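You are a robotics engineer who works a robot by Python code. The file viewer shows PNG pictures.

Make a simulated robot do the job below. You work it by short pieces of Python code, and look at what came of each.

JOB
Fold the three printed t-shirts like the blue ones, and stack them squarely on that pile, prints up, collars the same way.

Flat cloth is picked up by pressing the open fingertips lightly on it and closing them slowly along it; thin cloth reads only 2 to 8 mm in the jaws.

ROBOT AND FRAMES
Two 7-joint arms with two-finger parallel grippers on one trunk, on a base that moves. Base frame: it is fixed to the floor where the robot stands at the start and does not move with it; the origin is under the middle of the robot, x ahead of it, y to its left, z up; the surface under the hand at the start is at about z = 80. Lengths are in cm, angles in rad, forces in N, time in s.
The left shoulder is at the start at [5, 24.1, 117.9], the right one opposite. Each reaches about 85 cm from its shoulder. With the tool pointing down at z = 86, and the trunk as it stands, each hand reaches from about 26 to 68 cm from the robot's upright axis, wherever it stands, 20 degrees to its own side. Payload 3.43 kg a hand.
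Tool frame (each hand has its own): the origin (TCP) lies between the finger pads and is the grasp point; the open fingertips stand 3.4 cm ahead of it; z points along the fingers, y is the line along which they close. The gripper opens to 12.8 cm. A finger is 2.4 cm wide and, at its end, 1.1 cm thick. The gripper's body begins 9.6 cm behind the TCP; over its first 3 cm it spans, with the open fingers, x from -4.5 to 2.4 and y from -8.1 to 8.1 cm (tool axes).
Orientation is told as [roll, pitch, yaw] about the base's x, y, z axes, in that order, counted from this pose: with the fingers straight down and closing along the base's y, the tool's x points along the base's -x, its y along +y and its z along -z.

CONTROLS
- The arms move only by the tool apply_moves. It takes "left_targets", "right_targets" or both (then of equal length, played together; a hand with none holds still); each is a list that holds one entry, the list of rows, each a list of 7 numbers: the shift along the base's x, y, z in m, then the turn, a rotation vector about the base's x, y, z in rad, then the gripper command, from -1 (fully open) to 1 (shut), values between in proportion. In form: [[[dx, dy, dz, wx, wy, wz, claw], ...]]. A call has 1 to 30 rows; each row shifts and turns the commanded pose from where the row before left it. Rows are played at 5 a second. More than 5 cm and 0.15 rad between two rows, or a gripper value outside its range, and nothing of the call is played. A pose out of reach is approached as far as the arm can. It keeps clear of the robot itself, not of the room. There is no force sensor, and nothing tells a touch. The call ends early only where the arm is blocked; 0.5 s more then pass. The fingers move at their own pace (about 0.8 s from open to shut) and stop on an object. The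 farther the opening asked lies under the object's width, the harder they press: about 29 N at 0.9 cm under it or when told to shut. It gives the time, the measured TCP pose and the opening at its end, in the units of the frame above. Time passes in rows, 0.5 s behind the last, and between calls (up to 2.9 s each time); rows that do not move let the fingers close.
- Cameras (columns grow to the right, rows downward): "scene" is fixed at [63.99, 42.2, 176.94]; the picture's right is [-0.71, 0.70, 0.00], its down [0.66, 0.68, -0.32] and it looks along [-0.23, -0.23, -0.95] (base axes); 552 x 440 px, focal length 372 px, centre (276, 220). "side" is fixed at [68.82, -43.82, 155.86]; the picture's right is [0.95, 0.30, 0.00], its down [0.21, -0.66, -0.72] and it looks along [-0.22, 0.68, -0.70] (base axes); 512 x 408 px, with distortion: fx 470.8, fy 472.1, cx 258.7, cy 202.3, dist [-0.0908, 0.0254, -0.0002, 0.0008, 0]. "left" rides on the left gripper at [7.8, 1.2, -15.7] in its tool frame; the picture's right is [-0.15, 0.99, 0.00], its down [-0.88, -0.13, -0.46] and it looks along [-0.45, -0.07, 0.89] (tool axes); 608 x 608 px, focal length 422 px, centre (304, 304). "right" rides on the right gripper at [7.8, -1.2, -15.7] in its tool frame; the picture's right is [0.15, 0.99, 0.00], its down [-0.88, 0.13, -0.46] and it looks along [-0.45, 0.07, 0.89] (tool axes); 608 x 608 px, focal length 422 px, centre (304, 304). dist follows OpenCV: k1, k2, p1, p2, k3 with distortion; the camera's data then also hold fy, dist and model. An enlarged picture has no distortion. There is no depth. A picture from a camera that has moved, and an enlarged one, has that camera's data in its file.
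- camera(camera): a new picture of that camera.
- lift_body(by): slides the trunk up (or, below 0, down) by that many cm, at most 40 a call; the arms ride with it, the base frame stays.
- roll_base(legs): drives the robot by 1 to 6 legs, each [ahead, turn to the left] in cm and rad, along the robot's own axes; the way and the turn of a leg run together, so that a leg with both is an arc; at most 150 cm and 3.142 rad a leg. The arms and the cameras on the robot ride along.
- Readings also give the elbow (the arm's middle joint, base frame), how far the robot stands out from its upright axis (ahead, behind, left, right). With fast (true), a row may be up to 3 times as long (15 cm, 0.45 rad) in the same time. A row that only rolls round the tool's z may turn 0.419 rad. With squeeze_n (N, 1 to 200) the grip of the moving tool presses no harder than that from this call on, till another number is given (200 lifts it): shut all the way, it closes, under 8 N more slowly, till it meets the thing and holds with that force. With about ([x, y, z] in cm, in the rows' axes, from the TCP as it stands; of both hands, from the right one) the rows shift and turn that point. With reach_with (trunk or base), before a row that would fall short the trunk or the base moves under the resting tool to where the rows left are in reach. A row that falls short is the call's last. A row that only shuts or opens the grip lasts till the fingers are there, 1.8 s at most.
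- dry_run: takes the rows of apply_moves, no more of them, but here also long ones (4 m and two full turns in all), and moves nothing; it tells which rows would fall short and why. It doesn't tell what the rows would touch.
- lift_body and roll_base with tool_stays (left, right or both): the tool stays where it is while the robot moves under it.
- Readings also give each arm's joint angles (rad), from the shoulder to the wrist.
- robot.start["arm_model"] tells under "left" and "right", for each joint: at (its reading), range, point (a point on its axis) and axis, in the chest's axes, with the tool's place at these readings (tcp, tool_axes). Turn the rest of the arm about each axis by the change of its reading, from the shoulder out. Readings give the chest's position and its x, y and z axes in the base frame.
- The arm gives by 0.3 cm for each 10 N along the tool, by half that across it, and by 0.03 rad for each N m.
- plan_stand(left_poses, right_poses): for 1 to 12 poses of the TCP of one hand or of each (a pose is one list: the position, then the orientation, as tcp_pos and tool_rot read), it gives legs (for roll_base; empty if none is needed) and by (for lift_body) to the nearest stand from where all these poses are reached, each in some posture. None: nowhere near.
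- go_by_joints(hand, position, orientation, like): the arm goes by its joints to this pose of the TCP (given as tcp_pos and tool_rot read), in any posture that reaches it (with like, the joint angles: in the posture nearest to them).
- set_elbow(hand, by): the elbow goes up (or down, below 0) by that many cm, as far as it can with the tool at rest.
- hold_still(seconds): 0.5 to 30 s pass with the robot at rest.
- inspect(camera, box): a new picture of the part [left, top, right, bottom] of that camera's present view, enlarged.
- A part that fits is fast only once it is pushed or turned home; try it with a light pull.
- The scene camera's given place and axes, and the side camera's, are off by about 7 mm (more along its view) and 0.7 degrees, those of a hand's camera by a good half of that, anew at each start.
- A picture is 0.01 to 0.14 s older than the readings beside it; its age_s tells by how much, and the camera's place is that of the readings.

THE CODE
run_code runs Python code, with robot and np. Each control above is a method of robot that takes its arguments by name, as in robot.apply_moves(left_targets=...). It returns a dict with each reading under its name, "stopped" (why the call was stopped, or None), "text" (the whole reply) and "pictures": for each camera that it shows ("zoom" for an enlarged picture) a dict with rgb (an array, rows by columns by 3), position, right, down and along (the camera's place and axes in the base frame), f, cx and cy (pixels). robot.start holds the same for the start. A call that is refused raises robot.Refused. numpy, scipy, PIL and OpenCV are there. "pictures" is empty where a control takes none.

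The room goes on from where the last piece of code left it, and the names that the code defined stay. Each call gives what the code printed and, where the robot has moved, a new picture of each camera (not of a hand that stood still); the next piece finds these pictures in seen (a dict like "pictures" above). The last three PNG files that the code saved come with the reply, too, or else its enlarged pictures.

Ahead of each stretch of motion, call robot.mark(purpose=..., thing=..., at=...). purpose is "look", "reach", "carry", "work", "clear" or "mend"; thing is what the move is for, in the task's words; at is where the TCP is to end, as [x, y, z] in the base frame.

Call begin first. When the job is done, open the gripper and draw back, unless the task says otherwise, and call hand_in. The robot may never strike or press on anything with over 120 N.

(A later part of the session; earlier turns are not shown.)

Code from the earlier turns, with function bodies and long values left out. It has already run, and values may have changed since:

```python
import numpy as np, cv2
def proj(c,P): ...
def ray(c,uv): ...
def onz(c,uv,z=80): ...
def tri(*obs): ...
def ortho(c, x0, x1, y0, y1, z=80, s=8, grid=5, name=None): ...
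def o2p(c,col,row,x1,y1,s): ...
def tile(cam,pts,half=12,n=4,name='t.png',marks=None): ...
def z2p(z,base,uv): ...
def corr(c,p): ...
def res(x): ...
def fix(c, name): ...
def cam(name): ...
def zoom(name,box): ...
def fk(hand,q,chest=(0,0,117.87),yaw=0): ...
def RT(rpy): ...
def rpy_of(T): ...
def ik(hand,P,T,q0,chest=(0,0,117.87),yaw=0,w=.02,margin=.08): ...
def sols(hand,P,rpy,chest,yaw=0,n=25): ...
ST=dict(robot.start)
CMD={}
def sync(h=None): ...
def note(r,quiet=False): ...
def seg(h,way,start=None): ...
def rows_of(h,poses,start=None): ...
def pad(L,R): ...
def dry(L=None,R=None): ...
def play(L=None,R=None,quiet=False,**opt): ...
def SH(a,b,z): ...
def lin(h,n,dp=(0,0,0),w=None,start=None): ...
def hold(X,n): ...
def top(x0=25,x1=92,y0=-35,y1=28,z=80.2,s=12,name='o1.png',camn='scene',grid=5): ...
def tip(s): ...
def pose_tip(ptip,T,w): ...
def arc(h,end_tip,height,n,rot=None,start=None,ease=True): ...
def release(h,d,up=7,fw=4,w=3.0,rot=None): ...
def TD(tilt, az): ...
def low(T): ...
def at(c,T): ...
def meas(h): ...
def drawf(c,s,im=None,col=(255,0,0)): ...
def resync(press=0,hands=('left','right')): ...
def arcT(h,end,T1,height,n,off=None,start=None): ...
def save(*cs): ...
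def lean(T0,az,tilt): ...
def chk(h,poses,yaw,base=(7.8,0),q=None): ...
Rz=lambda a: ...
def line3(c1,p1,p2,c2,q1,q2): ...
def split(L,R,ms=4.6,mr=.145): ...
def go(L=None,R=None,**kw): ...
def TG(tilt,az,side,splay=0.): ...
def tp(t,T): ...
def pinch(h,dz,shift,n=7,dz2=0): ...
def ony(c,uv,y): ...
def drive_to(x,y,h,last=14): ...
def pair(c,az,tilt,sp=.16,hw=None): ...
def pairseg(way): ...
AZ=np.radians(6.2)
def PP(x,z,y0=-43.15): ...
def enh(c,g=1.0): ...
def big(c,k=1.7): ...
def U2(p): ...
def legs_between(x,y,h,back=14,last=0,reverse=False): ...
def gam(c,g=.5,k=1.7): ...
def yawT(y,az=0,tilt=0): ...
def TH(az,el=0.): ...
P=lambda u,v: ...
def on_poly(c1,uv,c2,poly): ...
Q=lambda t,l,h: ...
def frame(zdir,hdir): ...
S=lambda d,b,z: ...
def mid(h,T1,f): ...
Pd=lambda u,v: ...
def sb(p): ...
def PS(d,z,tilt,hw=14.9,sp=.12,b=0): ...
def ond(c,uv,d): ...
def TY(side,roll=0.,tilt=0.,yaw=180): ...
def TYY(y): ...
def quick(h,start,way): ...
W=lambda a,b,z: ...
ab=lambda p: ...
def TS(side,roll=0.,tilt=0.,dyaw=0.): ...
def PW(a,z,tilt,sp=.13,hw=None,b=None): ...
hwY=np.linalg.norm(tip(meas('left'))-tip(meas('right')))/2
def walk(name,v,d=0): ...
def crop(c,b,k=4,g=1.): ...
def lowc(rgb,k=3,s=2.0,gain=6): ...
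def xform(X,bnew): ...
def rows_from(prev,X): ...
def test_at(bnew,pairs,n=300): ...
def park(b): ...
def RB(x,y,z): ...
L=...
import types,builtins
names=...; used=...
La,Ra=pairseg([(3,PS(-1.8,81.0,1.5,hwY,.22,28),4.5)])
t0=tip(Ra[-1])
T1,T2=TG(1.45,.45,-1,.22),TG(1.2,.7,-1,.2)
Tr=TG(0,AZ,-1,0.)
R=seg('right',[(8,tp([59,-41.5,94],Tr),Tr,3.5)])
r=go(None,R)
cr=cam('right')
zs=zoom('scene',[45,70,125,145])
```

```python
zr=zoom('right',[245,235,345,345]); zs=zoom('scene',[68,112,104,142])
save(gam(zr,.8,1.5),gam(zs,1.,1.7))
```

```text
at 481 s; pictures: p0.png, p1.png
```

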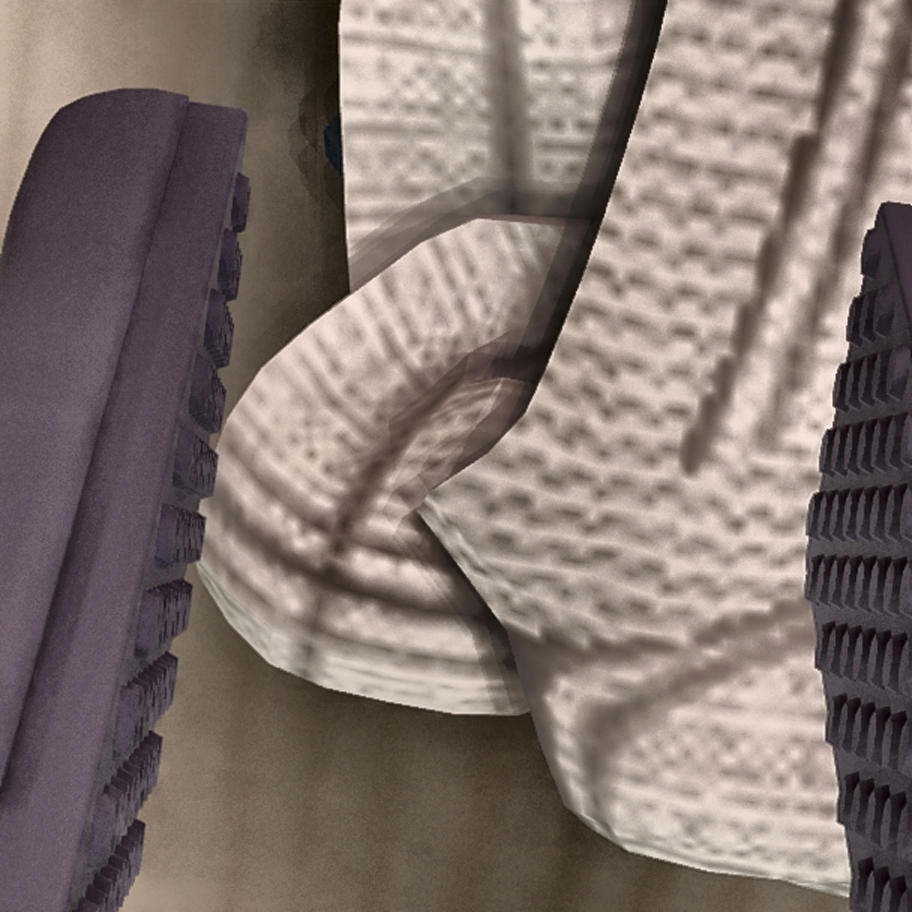

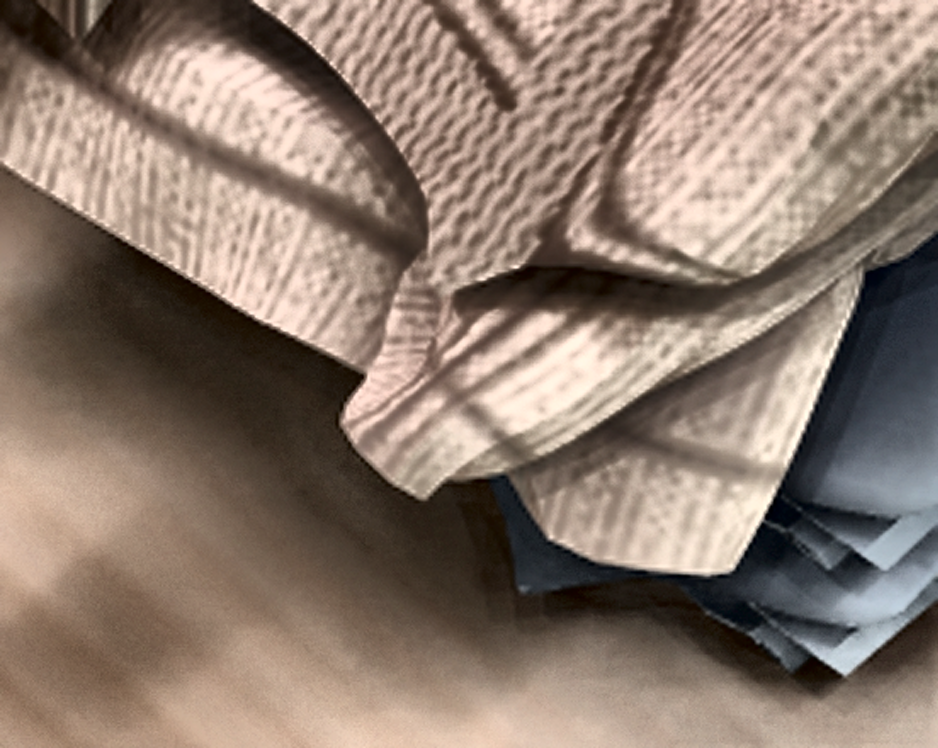

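```python
for n_,a,b in [('seam/hem edge',(203,500),(358,452)),('seam x stitch',(325,572),(452,398)),('collar tip',(422,502),(440,292)),('outer edge',(275,662),(428,497)),('inner 1',(262,372),(342,420)),('inner 2',(478,217),(402,275)),('shoulder',(610,845),(750,280))]:
    p,e=tri((zr,P(*a)),(zs,Pd(*b))); print(n_,p.round(1),e)
for z in (83,84,85): print(z,onz(zs,Pd(735,572),z).round(1),onz(zs,Pd(550,538),z).round(1),onz(zs,Pd(365,375),z).round(1),onz(zr,P(350,285),z).round(1))
```

```text
seam/hem edge [ 60.7 -36.1  85.6] [0.06, 0.06]
seam x stitch [ 59.5 -35.8  85.8] [0.05, 0.05]
collar tip [ 58.9 -36.8  86.1] [0.02, 0.02]
outer edge [ 60.1 -34.9  85.9] [0.41, 0.41]
inner 1 [ 60.5 -37.1  85. ] [0.11, 0.11]
inner 2 [ 58.9 -38.7  84.5] [0.04, 0.04]
shoulder [ 56.4 -34.2  86.5] [0.09, 0.09]
83 [ 58.5 -34.1  83. ] [ 59.7 -35.9  83. ] [ 60.  -39.1  83. ] [ 59.7 -37.2  83. ]
84 [ 58.5 -33.3  84. ] [ 59.8 -35.1  84. ] [ 60.  -38.3  84. ] [ 59.8 -37.6  84. ]
85 [ 58.6 -32.4  85. ] [ 59.8 -34.2  85. ] [ 60.1 -37.4  85. ] [ 59.8 -38.   85. ]
at 481 s; pictures: none, as the robot has not moved
```

```python
resync()
for tl in (.35,.28,.2):
    Tr=TD(tl,AZ+np.pi); Tm=RT([0,0,np.radians(50)])
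    g=np.array([59.95+(.35-tl)*.8,-36.15,84.75])
    R=seg('right',[(6,tp([60.5,-38.5,91.5],Tm),Tm,4),(6,tp(g-4*Tr[:,2],Tr),Tr,4),(5,tp(g,Tr),Tr,4)])
    if dry(*split(None,R)): print(tl); break
robot.mark(purpose='mend',thing='hem corner of the grey t-shirt',at=list(R[-1]['p'].round(1)))
r=go(None,R)
print(tip(meas('right')))
zr=zoom('right',[200,140,420,360]); zs=zoom('scene',[58,102,114,148]); save(gam(zr,.8,1.5),gam(zs,1.,1.7))
```

```text
right n 17 max step 0.97 0.14
right hand would fall short: row 12 (row 12: the arm is stretched; short by 0.4 cm and 0.087 rad; another posture of the arm reaches the last pose; with reach_with the robot looks for a place from which the rows are in reach)
right n 17 max step 0.96 0.135
every row is in reach
0.28
right n 17 max step 0.96 0.135
every row is in reach
t 485.2 stop None base [3.0, -4.69, 0.03] chest [3.17, -5.0, 117.85]
  left [43.63, 19.24, 105.07] [0.312, -0.282, -1.638] open 5.02 | cmd [ 43.63  19.27 105.04] q [ 1.2   1.16 -0.81  2.2   1.62 -1.58 -0.62]
  right [60.9, -35.99, 88.26] [-0.006, 0.279, 0.104] open 3.99 | cmd [ 60.94 -36.05  88.02] q [ 1.38  0.44 -1.34  0.62  1.38 -1.8   0.1 ]
[ 59.97 -36.11  84.99]
at 485 s; pictures: scene, right, side, p0.png, p1.png
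```

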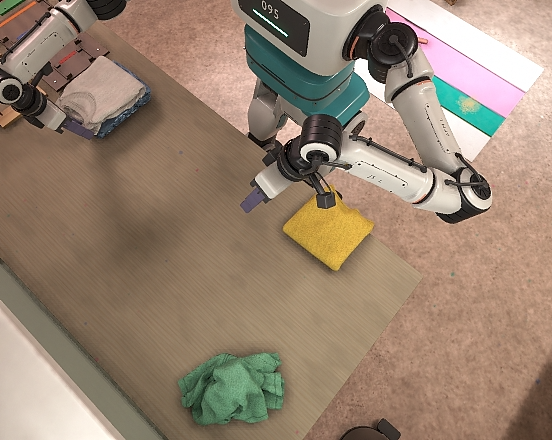

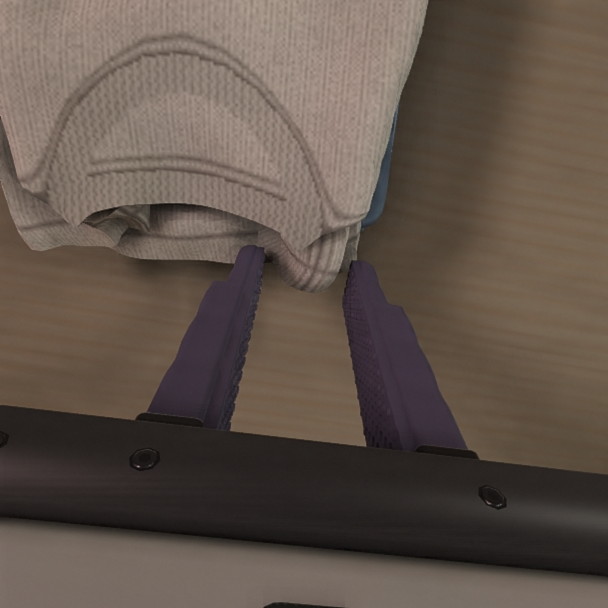

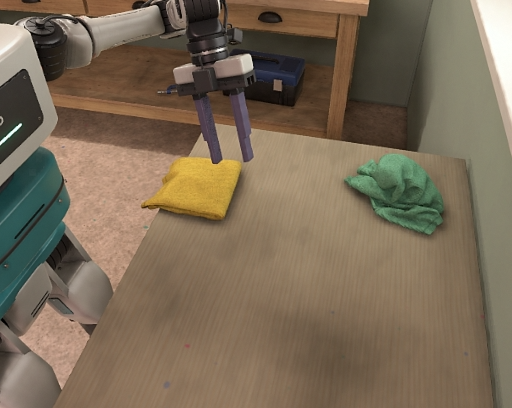

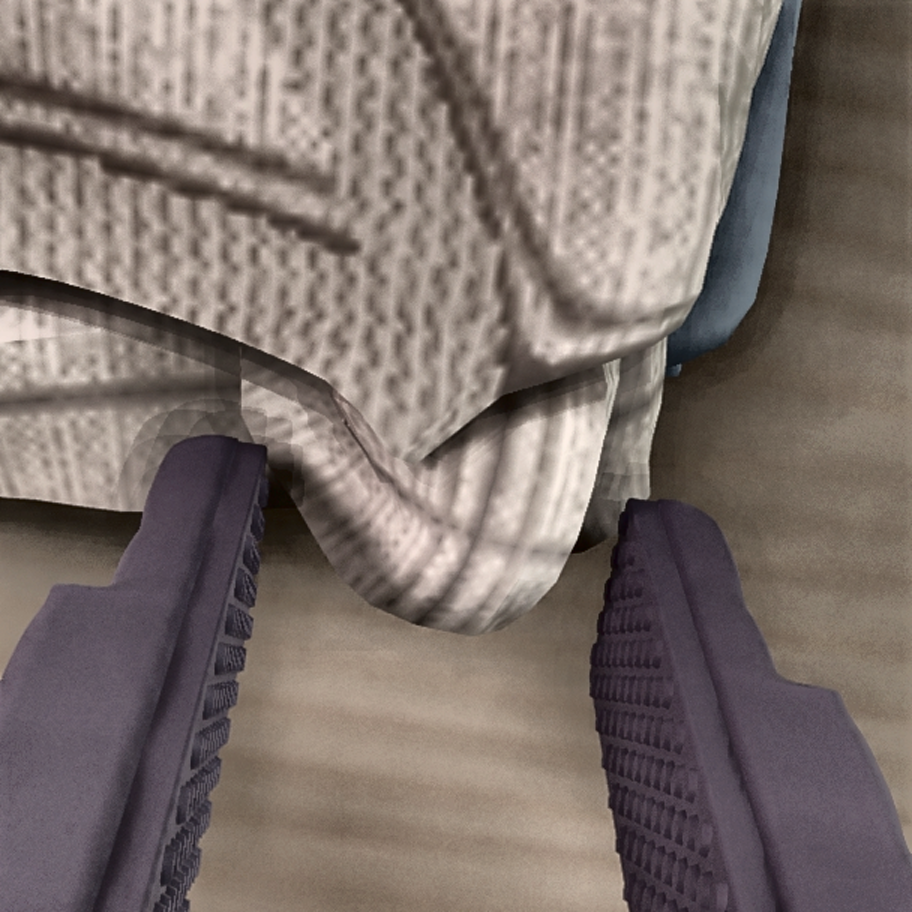

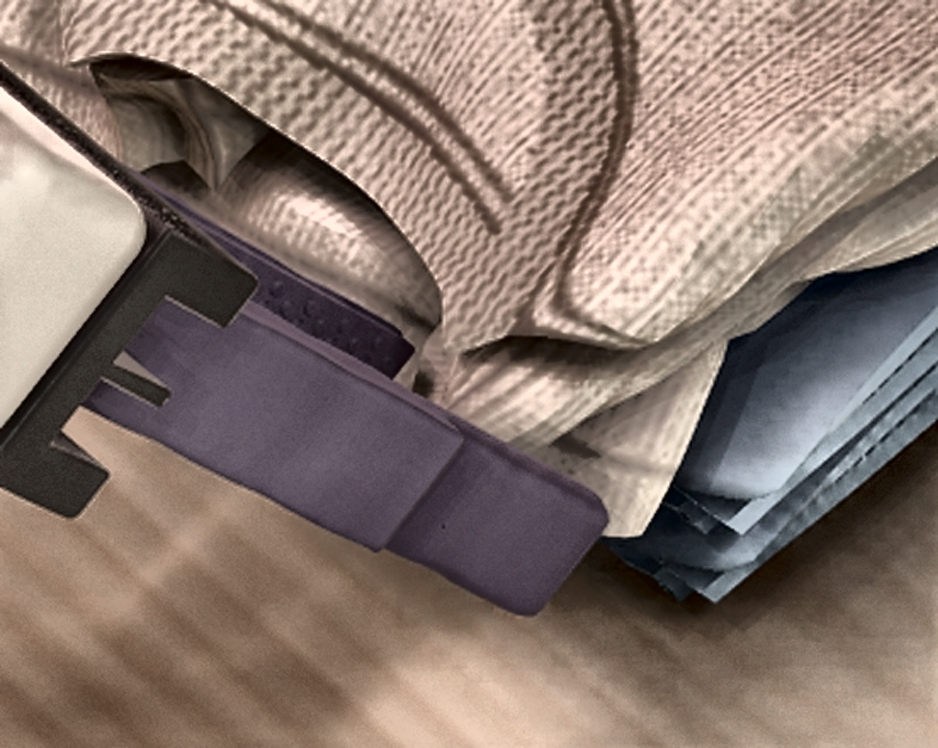

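```python
resync(hands=('right',))
R=lin('right',2,[-.3,0,-.45]); R+=lin('right',6,[0,0,0],0,start=R[-1])
r=go(None,hold(R,2))
print(tip(meas('right')))
zr=zoom('right',[200,140,420,360]); zs=zoom('scene',[58,102,114,148]); save(gam(zr,.8,1.5),gam(zs,1.,1.7))
```

```text
right n 10 max step 0.27 0.0
every row is in reach
t 488.8 stop None base [3.0, -4.68, 0.03] chest [3.17, -4.99, 117.85]
  left [43.63, 19.25, 105.06] [0.312, -0.282, -1.638] open 5.02 | cmd [ 43.63  19.27 105.04] q [ 1.2   1.16 -0.81  2.2   1.62 -1.59 -0.62]
  right [60.67, -35.88, 87.73] [-0.004, 0.279, 0.105] open 0.25 | cmd [ 60.6  -35.99  87.81] q [ 1.37  0.45 -1.34  0.66  1.38 -1.79  0.12]
[ 59.74 -35.99  84.46]
at 489 s; pictures: scene, right, side, p0.png, p1.png
```

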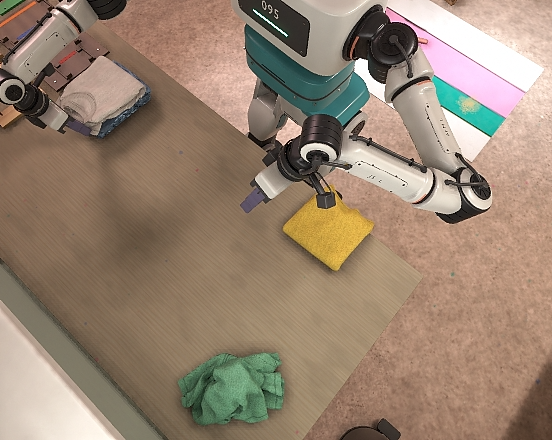

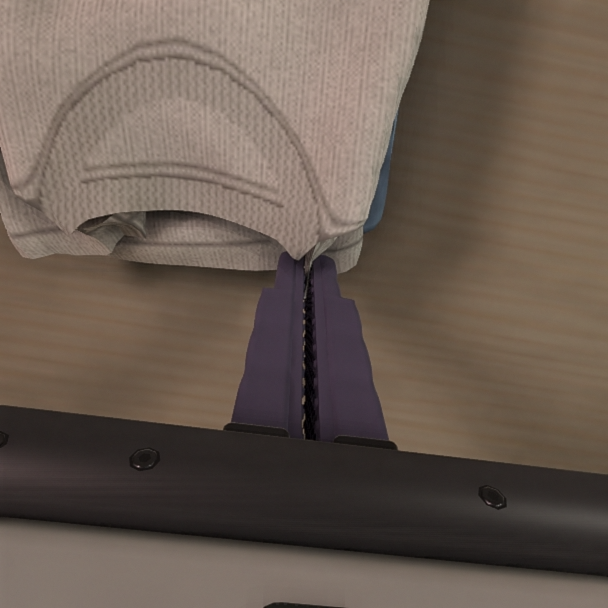

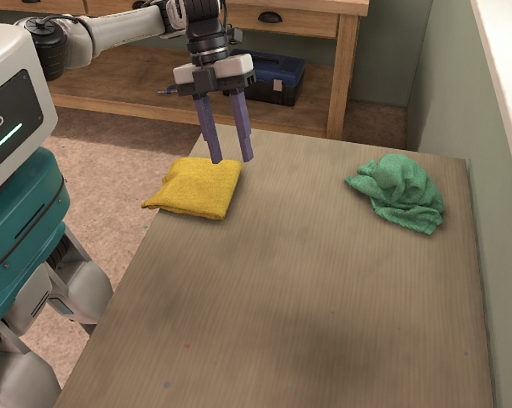

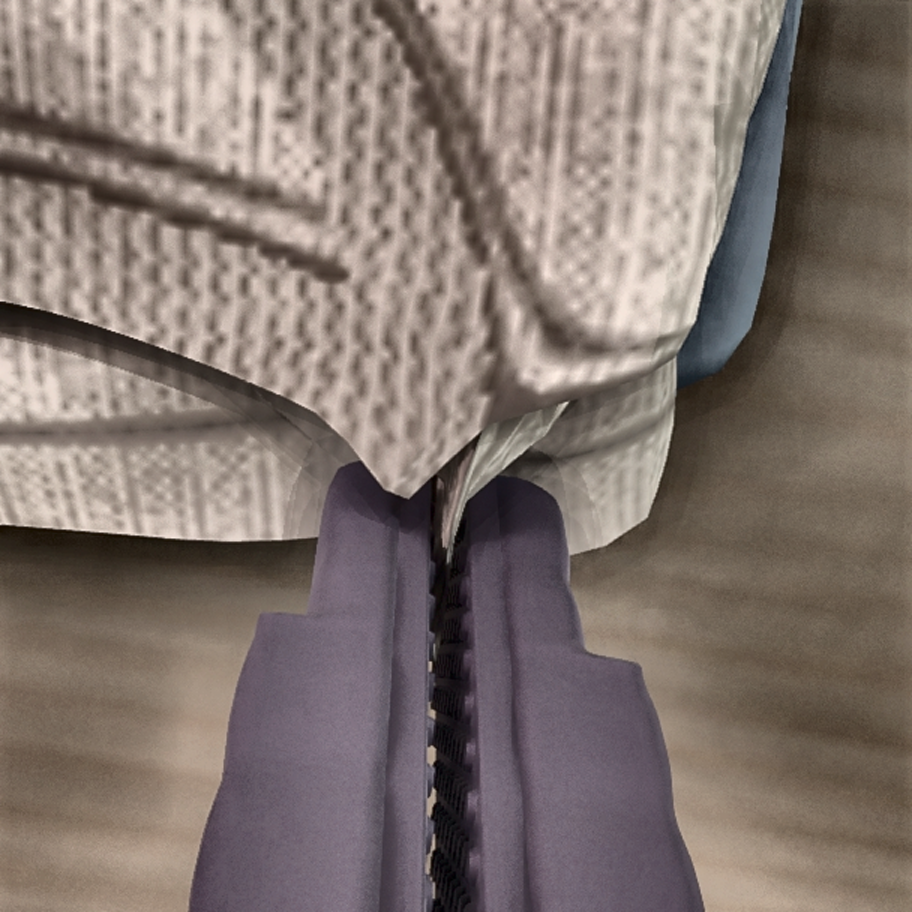

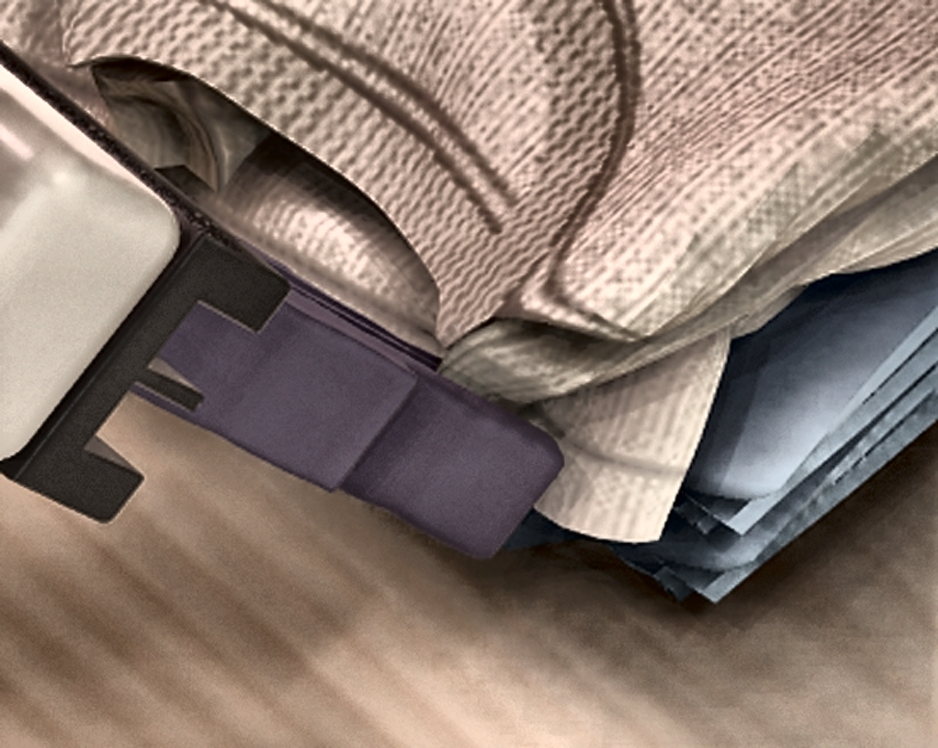

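```python
resync(); CMD['right']['w']=0
Ta=TD(.0,AZ+np.pi); Tb_=TH(15,1.25); Tc=TH(25,.9)
R=seg('right',[(5,tp([58.5,-33,93],Ta),Ta,0),(8,tp([55,-22,113],Tb_),Tb_,0),(9,tp([52,-7,137],Tc),Tc,0),(3,None,None,0)])
Tl=TG(.35,0,1,1.1)
L=seg('left',[(8,None,None,None),(14,tp([51,16,112],Tl),Tl,4.5)])
robot.mark(purpose='mend',thing='grey t-shirt (lift it open by a hem corner)',at=list(R[-1]['p'].round(1)))
r=go(L,R)
cs=cam('scene'); cd=cam('side'); cl=cam('left'); save(big(cs),big(cd),big(cl))
```

```text
left n 25 max step 1.25 0.058
right n 25 max step 4.09 0.056
every row is in reach
t 493.9 stop None base [3.0, -4.68, 0.03] chest [3.2, -5.03, 117.9]
  left [50.22, 18.97, 113.49] [0.679, -0.989, -2.165] open 4.55 | cmd [ 50.47  19.03 113.45] q [ 0.99  1.1  -0.59  1.63  2.27 -1.37 -1.33]
  right [50.07, -7.99, 139.7] [0.002, -0.663, 0.437] open 0.25 | cmd [ 50.08  -7.89 139.66] q [ 2.3   0.32 -1.2   1.28  1.7  -1.78  0.7 ]
at 494 s; pictures: scene, right, left, side, p0.png, p1.png, p2.png
```

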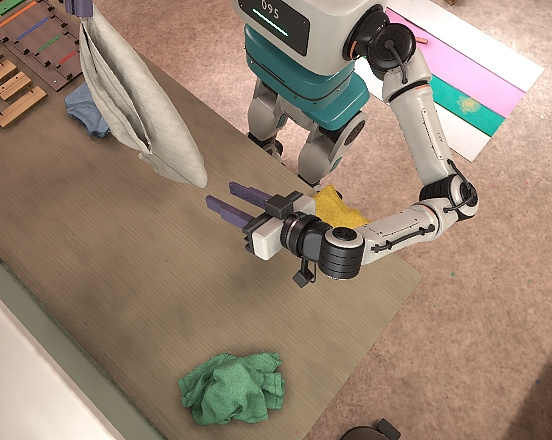

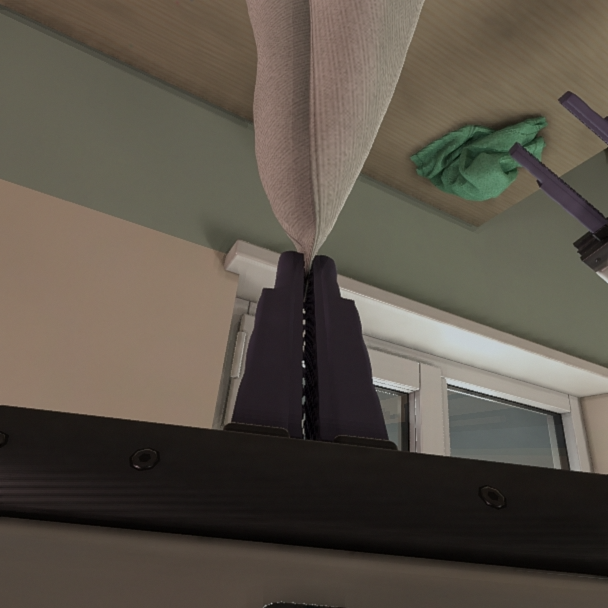

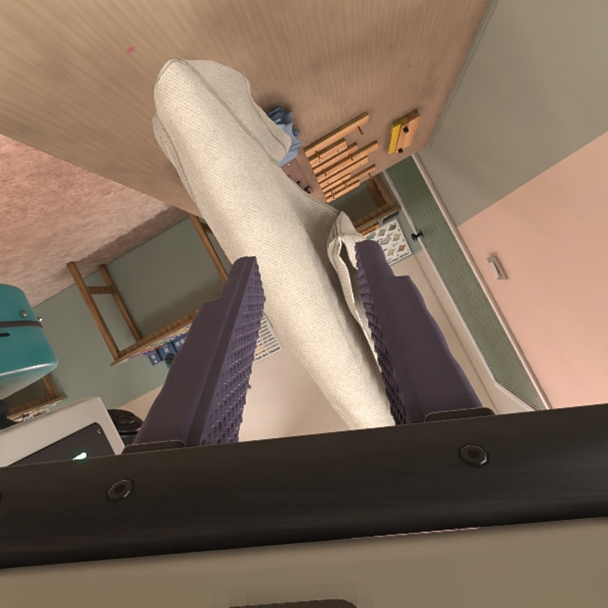

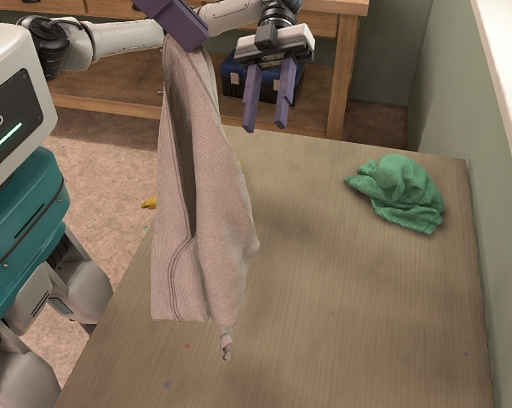

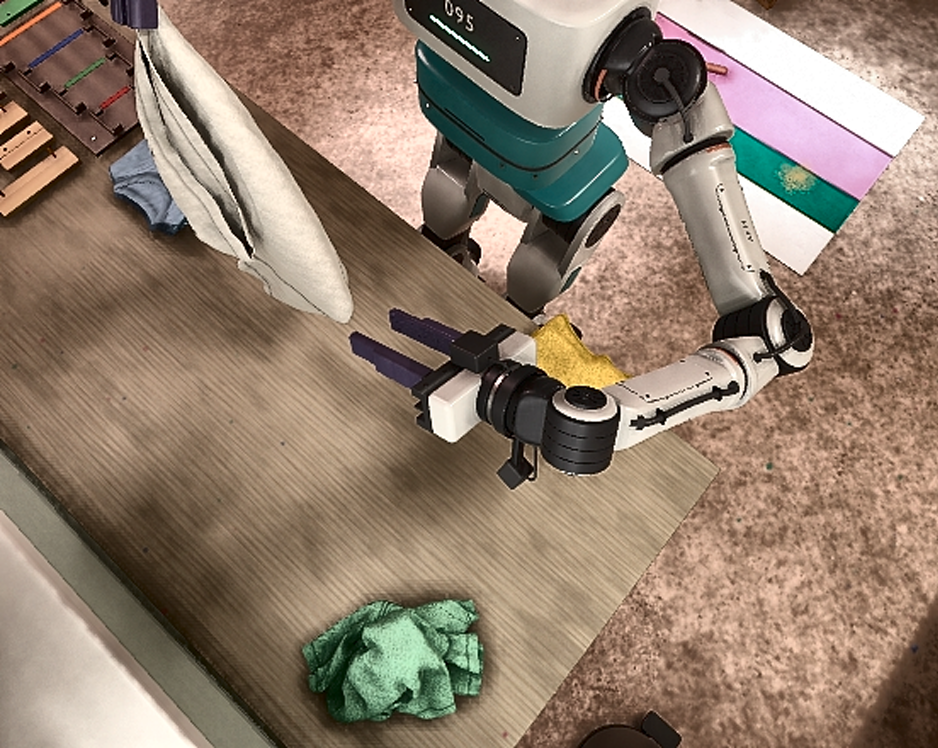

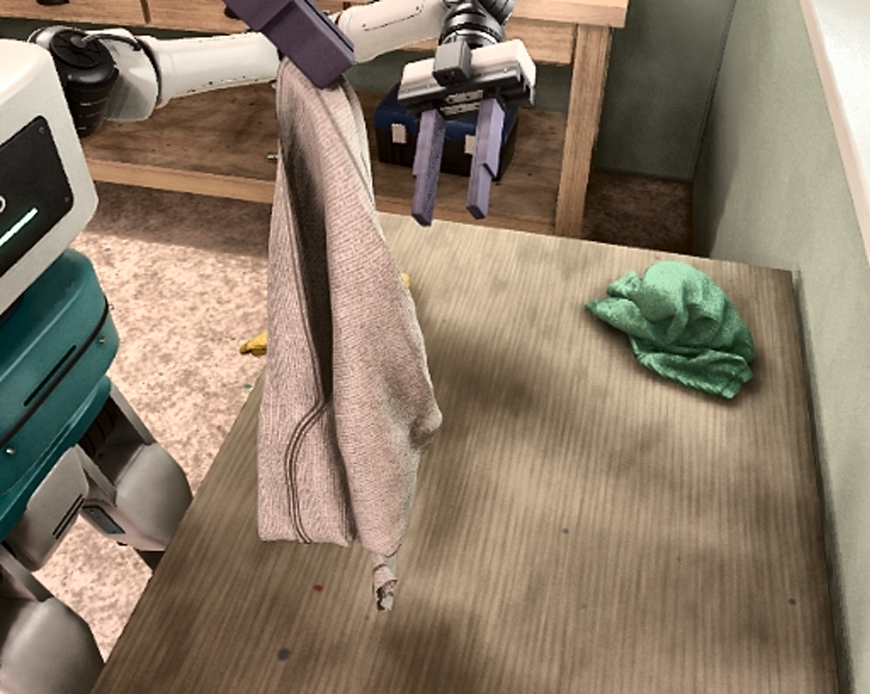

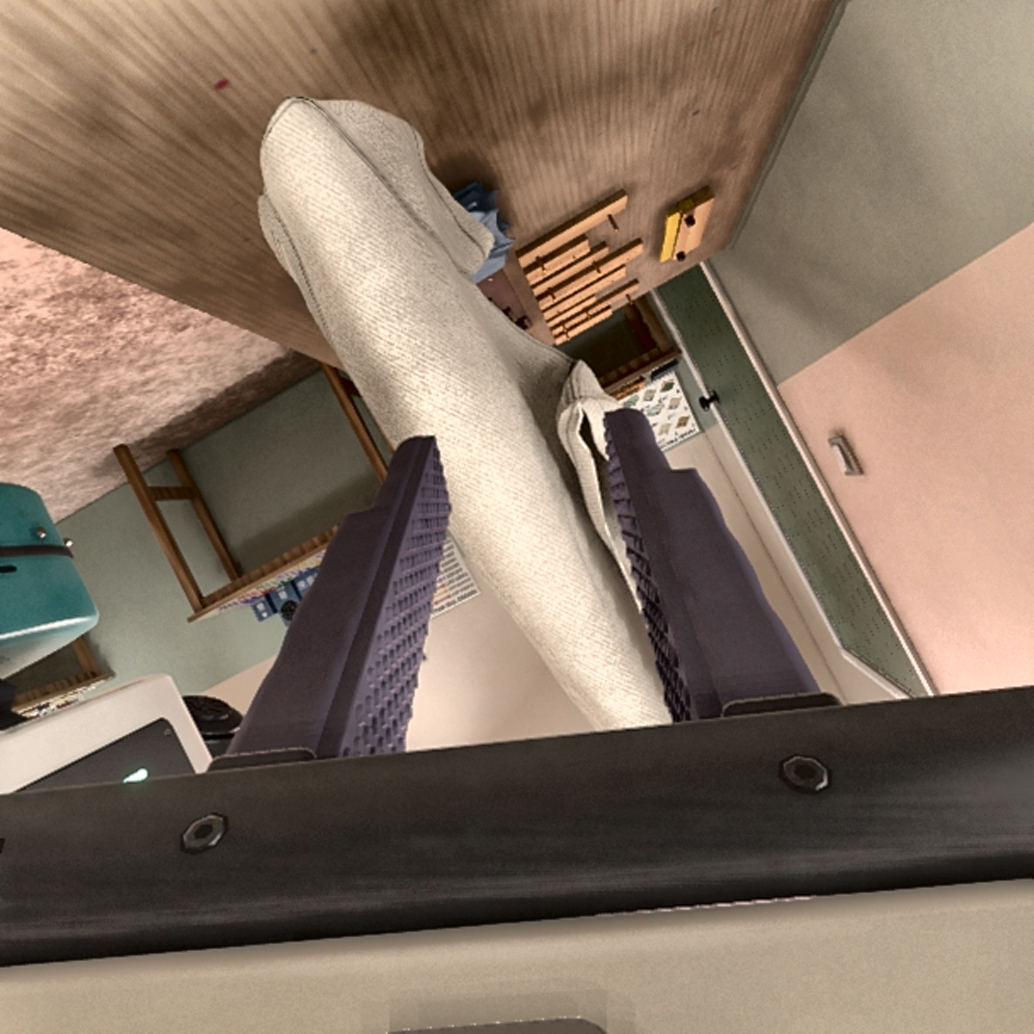

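```python
import dis
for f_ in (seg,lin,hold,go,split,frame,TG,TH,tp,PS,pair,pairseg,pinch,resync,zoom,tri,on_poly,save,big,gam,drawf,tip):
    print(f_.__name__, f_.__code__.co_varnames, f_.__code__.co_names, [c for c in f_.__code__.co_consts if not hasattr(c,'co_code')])
cs=cam('scene'); cl=cam('left'); cd=cam('side'); cr=cam('right')
from PIL import Image
Image.fromarray(cs['rgb']).resize((1104,880),Image.LANCZOS).save('a.png')
Image.fromarray(cl['rgb']).resize((1033,1033),Image.LANCZOS).save('b.png')
Image.fromarray(cd['rgb']).resize((1024,816),Image.LANCZOS).save('c.png')
```

```text
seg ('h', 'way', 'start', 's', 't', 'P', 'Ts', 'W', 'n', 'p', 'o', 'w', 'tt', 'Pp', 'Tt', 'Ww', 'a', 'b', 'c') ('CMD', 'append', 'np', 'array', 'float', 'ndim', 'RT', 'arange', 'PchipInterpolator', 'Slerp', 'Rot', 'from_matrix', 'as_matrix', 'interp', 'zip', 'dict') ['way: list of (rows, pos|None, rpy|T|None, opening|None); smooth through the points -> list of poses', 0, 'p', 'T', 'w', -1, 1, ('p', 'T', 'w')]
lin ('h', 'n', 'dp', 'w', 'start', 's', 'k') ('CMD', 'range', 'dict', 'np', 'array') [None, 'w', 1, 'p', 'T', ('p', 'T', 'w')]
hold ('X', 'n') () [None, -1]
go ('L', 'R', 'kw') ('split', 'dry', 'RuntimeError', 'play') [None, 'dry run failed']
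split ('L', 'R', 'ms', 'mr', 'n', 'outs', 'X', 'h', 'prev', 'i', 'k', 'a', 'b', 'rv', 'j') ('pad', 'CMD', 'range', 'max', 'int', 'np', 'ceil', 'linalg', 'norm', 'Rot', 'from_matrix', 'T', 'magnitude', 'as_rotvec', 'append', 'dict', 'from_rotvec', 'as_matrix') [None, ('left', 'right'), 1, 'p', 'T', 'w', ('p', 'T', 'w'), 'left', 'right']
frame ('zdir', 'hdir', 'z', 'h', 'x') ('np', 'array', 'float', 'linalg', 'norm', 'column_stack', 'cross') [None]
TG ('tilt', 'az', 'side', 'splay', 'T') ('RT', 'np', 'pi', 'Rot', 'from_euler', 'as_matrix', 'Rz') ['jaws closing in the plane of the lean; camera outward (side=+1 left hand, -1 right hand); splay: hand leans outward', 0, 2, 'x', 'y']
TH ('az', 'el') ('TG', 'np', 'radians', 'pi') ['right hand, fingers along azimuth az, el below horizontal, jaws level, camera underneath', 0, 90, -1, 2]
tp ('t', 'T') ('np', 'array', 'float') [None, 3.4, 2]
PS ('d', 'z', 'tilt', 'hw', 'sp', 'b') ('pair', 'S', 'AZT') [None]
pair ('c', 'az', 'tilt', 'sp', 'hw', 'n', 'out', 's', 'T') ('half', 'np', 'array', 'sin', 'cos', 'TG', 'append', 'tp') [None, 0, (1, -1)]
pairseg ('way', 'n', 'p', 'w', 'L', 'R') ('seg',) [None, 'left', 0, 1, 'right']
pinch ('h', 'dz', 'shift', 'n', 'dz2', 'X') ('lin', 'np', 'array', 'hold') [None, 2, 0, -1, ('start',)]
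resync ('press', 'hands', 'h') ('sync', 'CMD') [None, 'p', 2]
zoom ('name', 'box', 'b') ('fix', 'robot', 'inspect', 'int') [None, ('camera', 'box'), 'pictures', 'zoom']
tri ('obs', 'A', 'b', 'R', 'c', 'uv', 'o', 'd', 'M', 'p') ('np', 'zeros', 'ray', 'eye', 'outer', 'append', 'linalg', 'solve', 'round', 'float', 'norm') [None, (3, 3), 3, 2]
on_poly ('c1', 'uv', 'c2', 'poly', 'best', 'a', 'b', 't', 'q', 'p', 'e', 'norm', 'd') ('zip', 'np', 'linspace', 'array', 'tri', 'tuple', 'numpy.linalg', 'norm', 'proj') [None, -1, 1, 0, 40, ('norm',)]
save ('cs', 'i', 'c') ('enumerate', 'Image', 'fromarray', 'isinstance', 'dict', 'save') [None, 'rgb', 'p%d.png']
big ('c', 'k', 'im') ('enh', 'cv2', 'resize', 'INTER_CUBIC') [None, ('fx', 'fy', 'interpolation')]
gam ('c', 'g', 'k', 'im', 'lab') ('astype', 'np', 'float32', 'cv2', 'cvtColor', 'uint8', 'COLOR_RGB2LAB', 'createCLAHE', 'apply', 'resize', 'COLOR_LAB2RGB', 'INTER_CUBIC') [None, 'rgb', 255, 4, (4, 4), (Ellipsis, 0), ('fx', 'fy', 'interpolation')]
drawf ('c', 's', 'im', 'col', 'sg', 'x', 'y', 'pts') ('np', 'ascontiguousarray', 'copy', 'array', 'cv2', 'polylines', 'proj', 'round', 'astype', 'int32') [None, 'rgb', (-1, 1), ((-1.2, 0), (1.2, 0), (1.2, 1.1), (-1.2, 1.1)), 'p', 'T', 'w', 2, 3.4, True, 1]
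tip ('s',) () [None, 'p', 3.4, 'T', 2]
at 497 s; pictures: a.png, b.png, c.png
```

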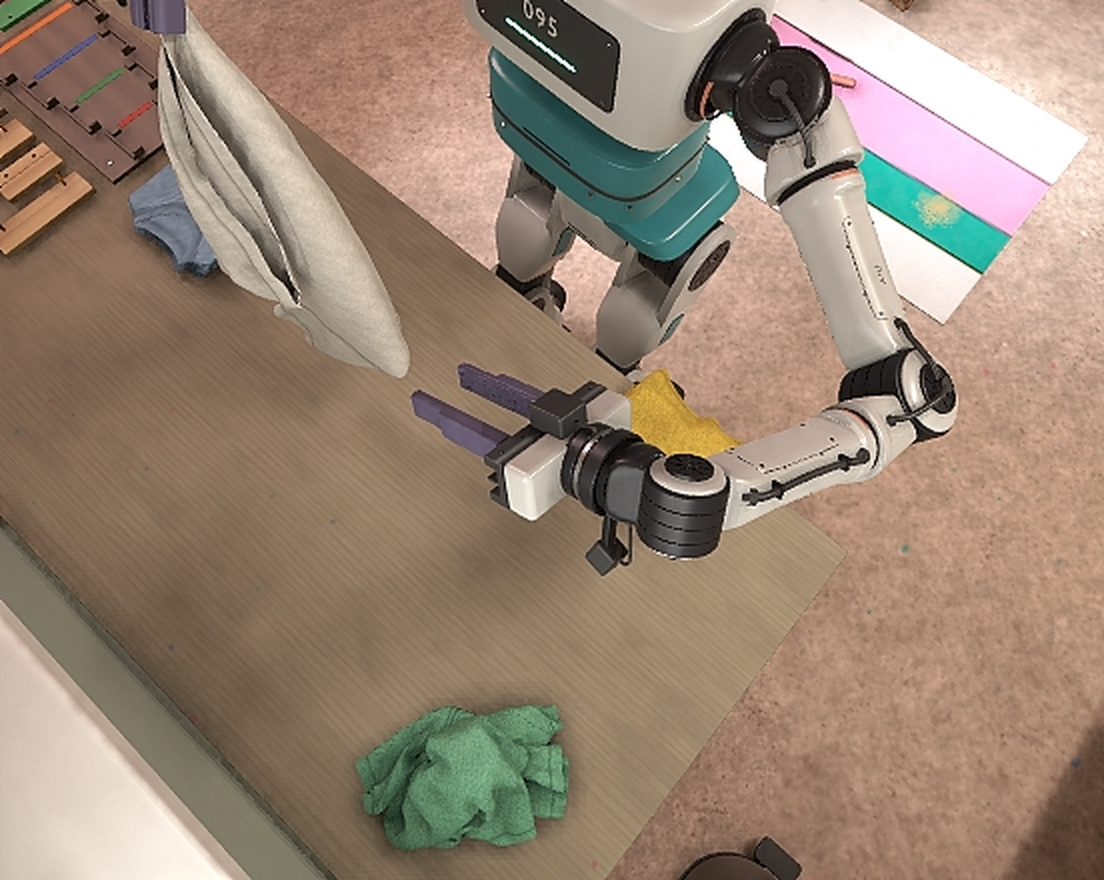

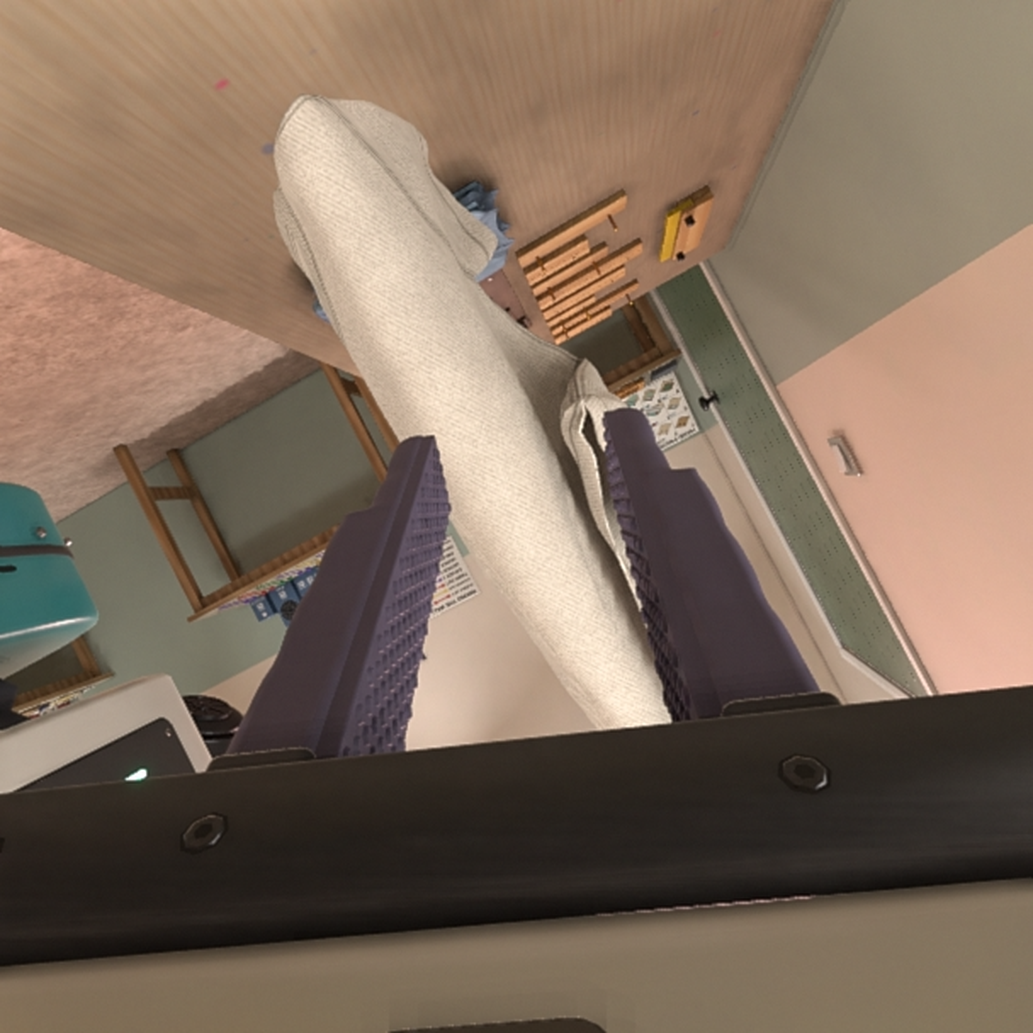

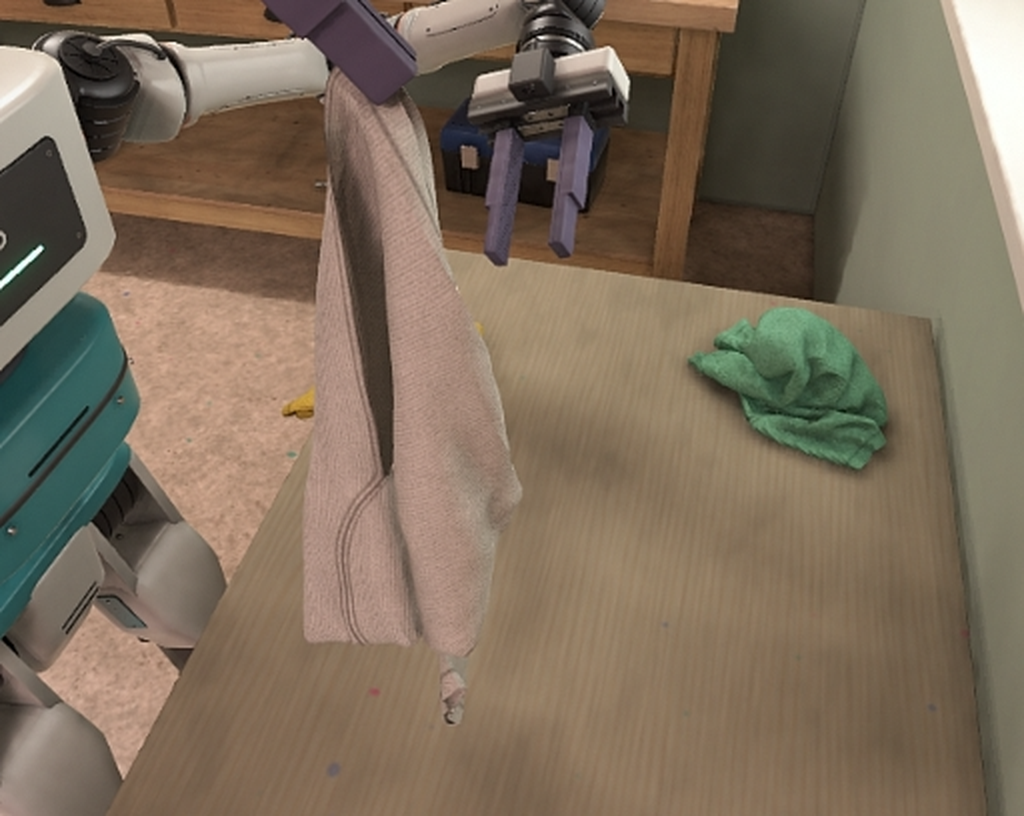

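```python
zl=zoom('left',[290,170,410,290]); zs=zoom('scene',[95,95,195,195]); zd=zoom('side',[190,190,310,310])
print(zl['rgb'].shape,zs['rgb'].shape,zd['rgb'].shape)
save(zl,zs,zd)
```

```text
(608, 608, 3) (440, 552, 3) (410, 512, 3)
at 498 s; pictures: p0.png, p1.png, p2.png
```

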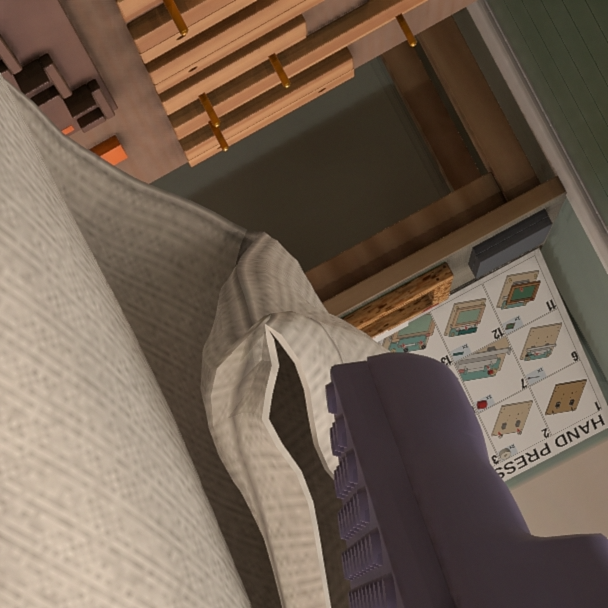

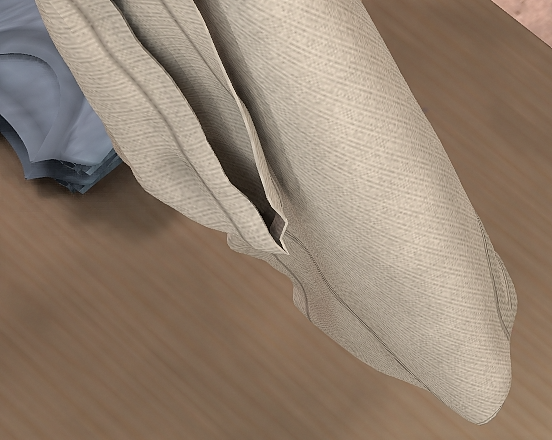

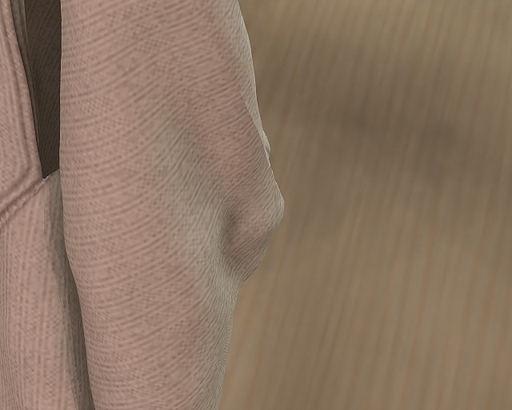

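```python
pc,e=tri((zs,(286,253)),(zl,(268,322))); print(pc,e)
# hem edges
print('A edge', [on_poly(zl,uv,zs,[(286,253),(283,238),(287,222),(268,190),(252,140),(232,90),(215,50),(195,0)]) for uv in [(273,362),(266,420),(310,490),(325,600)]])
print('B edge', [on_poly(zl,uv,zs,[(286,253),(262,215),(225,175),(200,125),(160,65),(115,0)]) for uv in [(297,375),(320,455)]])
print('seam', [on_poly(zl,uv,zs,[(286,253),(270,253),(235,250),(228,238)]) for uv in [(262,236),(250,280)]])
print(proj(zd,pc), proj(cd,pc))
print('next', [on_poly(zl,uv,zs,[(270,253),(290,270),(305,295),(312,322),(360,360),(420,390)]) for uv in [(150,183),(60,135)]])
```

```text
[ 54.91  -2.72 108.62] [0.03, 0.03]
A edge [(np.float64(0.13191871331328414), array([ 54.7 ,  -2.8 , 109.28]), array([283.85, 242.23])), (np.float64(0.07543011206142038), array([ 54.11,  -2.92, 110.14]), array([286.69, 223.23])), (np.float64(0.20340435796020453), array([ 54.19,  -2.36, 111.66]), array([282.62, 214.62])), (np.float64(0.22162758129164323), array([ 53.6 ,  -3.85, 113.52]), array([259.38, 163.08]))]
B edge [(np.float64(0.283314280504022), array([ 54.94,  -2.47, 109.73]), array([281.08, 245.21])), (np.float64(0.14464435789025146), array([ 54.77,  -4.1 , 111.08]), array([252.51, 204.74]))]
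seam [(np.float64(0.1405021379709343), array([ 55.82,  -5.18, 106.78]), array([250.26, 251.31])), (np.float64(0.09203884528378456), array([ 55.09,  -3.69, 107.64]), array([276.15, 253.  ]))]
[257.64 136.36] [250.36 230.19]
next [(np.float64(17.514488957780724), array([ 54.69,  -5.95, 104.64]), array([270., 253.])), (np.float64(44.599043515824675), array([ 54.03,  -7.46, 102.5 ]), array([270., 253.]))]
at 498 s; pictures: none, as the robot has not moved
```

```python
zd_=np.array([0.1,-0.85,-0.48]); hd_=np.array([-0.22,-0.22,0.94])
Tg=frame(zd_,hd_); print(Tg.round(2))
tg=pc+2.6*Tg[:,2]-1.3*Tg[:,0]+0.25*Tg[:,1]
print(tg)
sG=dict(p=tp(tg,Tg),T=Tg,w=3.4)
sA=dict(p=tp(tg-6*Tg[:,2],Tg),T=Tg,w=3.4)
ims=[]
for c in (zl,zs):
    im=drawf(c,sG); im=drawf(c,sA,im,(0,0,255)); ims.append(im)
save(*ims)
L=seg('left',[(9,sA['p'],Tg,3.4)])
print(dry(L+seg('left',[(5,sG['p'],Tg,3.4)],start=L[-1]),None))
```

```text
[[ 0.2   0.97  0.1 ]
 [ 0.5  -0.01 -0.87]
 [-0.84  0.23 -0.49]]
[ 55.16  -5.62 108.5 ]
left n 14 max step 1.88 0.015
every row is in reach
True
at 498 s; pictures: scene, side, p0.png, p1.png
```

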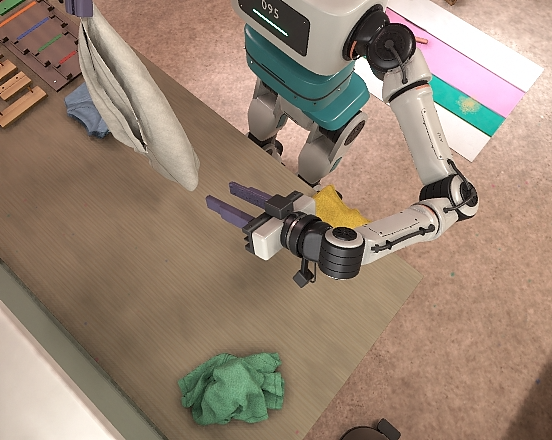

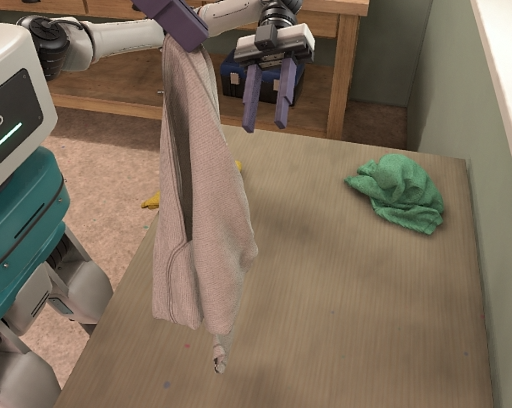

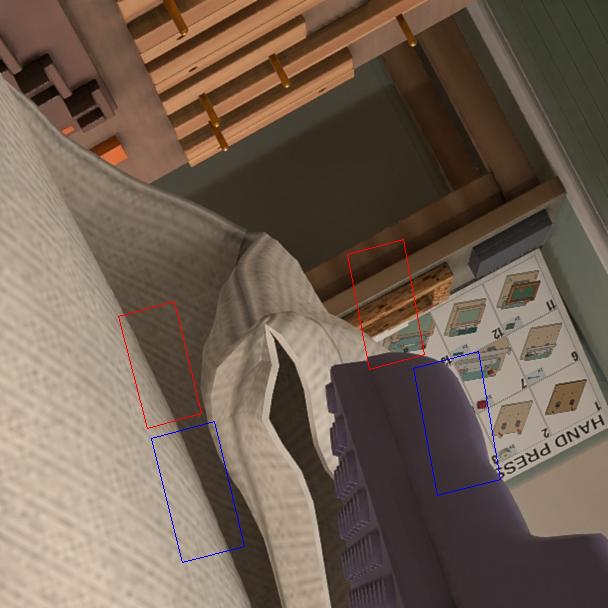

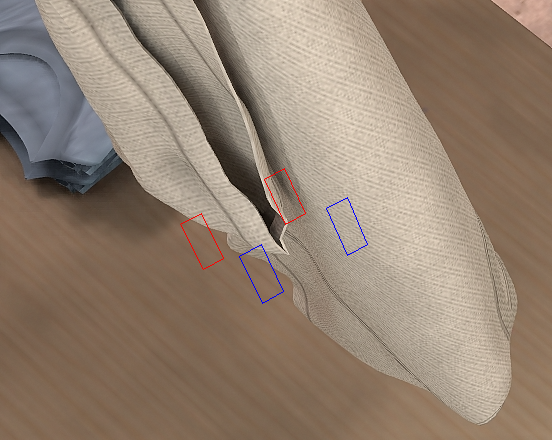

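```python
robot.mark(purpose='reach',thing='grey t-shirt, second hem corner',at=[float(v) for v in sG['p']])
pA=tg-4.8*Tg[:,2]
L=seg('left',[(8,tp(pA,Tg),Tg,3.6)])
r=go(L,None)
zl2=zoom('left',[200,150,420,370]); zs2=zoom('scene',[105,105,185,185])
save(drawf(zl2,sG),drawf(zs2,sG))
```

```text
left n 8 max step 2.25 0.017
every row is in reach
t 500.6 stop None base [3.0, -4.68, 0.03] chest [3.23, -4.86, 117.58]
  left [54.29, 1.33, 112.47] [0.439, -1.002, -1.962] open 3.56 | cmd [ 54.33   1.48 112.51] q [ 1.22  0.68 -0.85  1.62  1.95 -1.21 -0.93]
  right [50.07, -7.97, 139.69] [0.002, -0.663, 0.437] open 0.25 | cmd [ 50.08  -7.89 139.66] q [ 2.31  0.31 -1.2   1.27  1.7  -1.78  0.69]
at 501 s; pictures: scene, left, side, p0.png, p1.png
```

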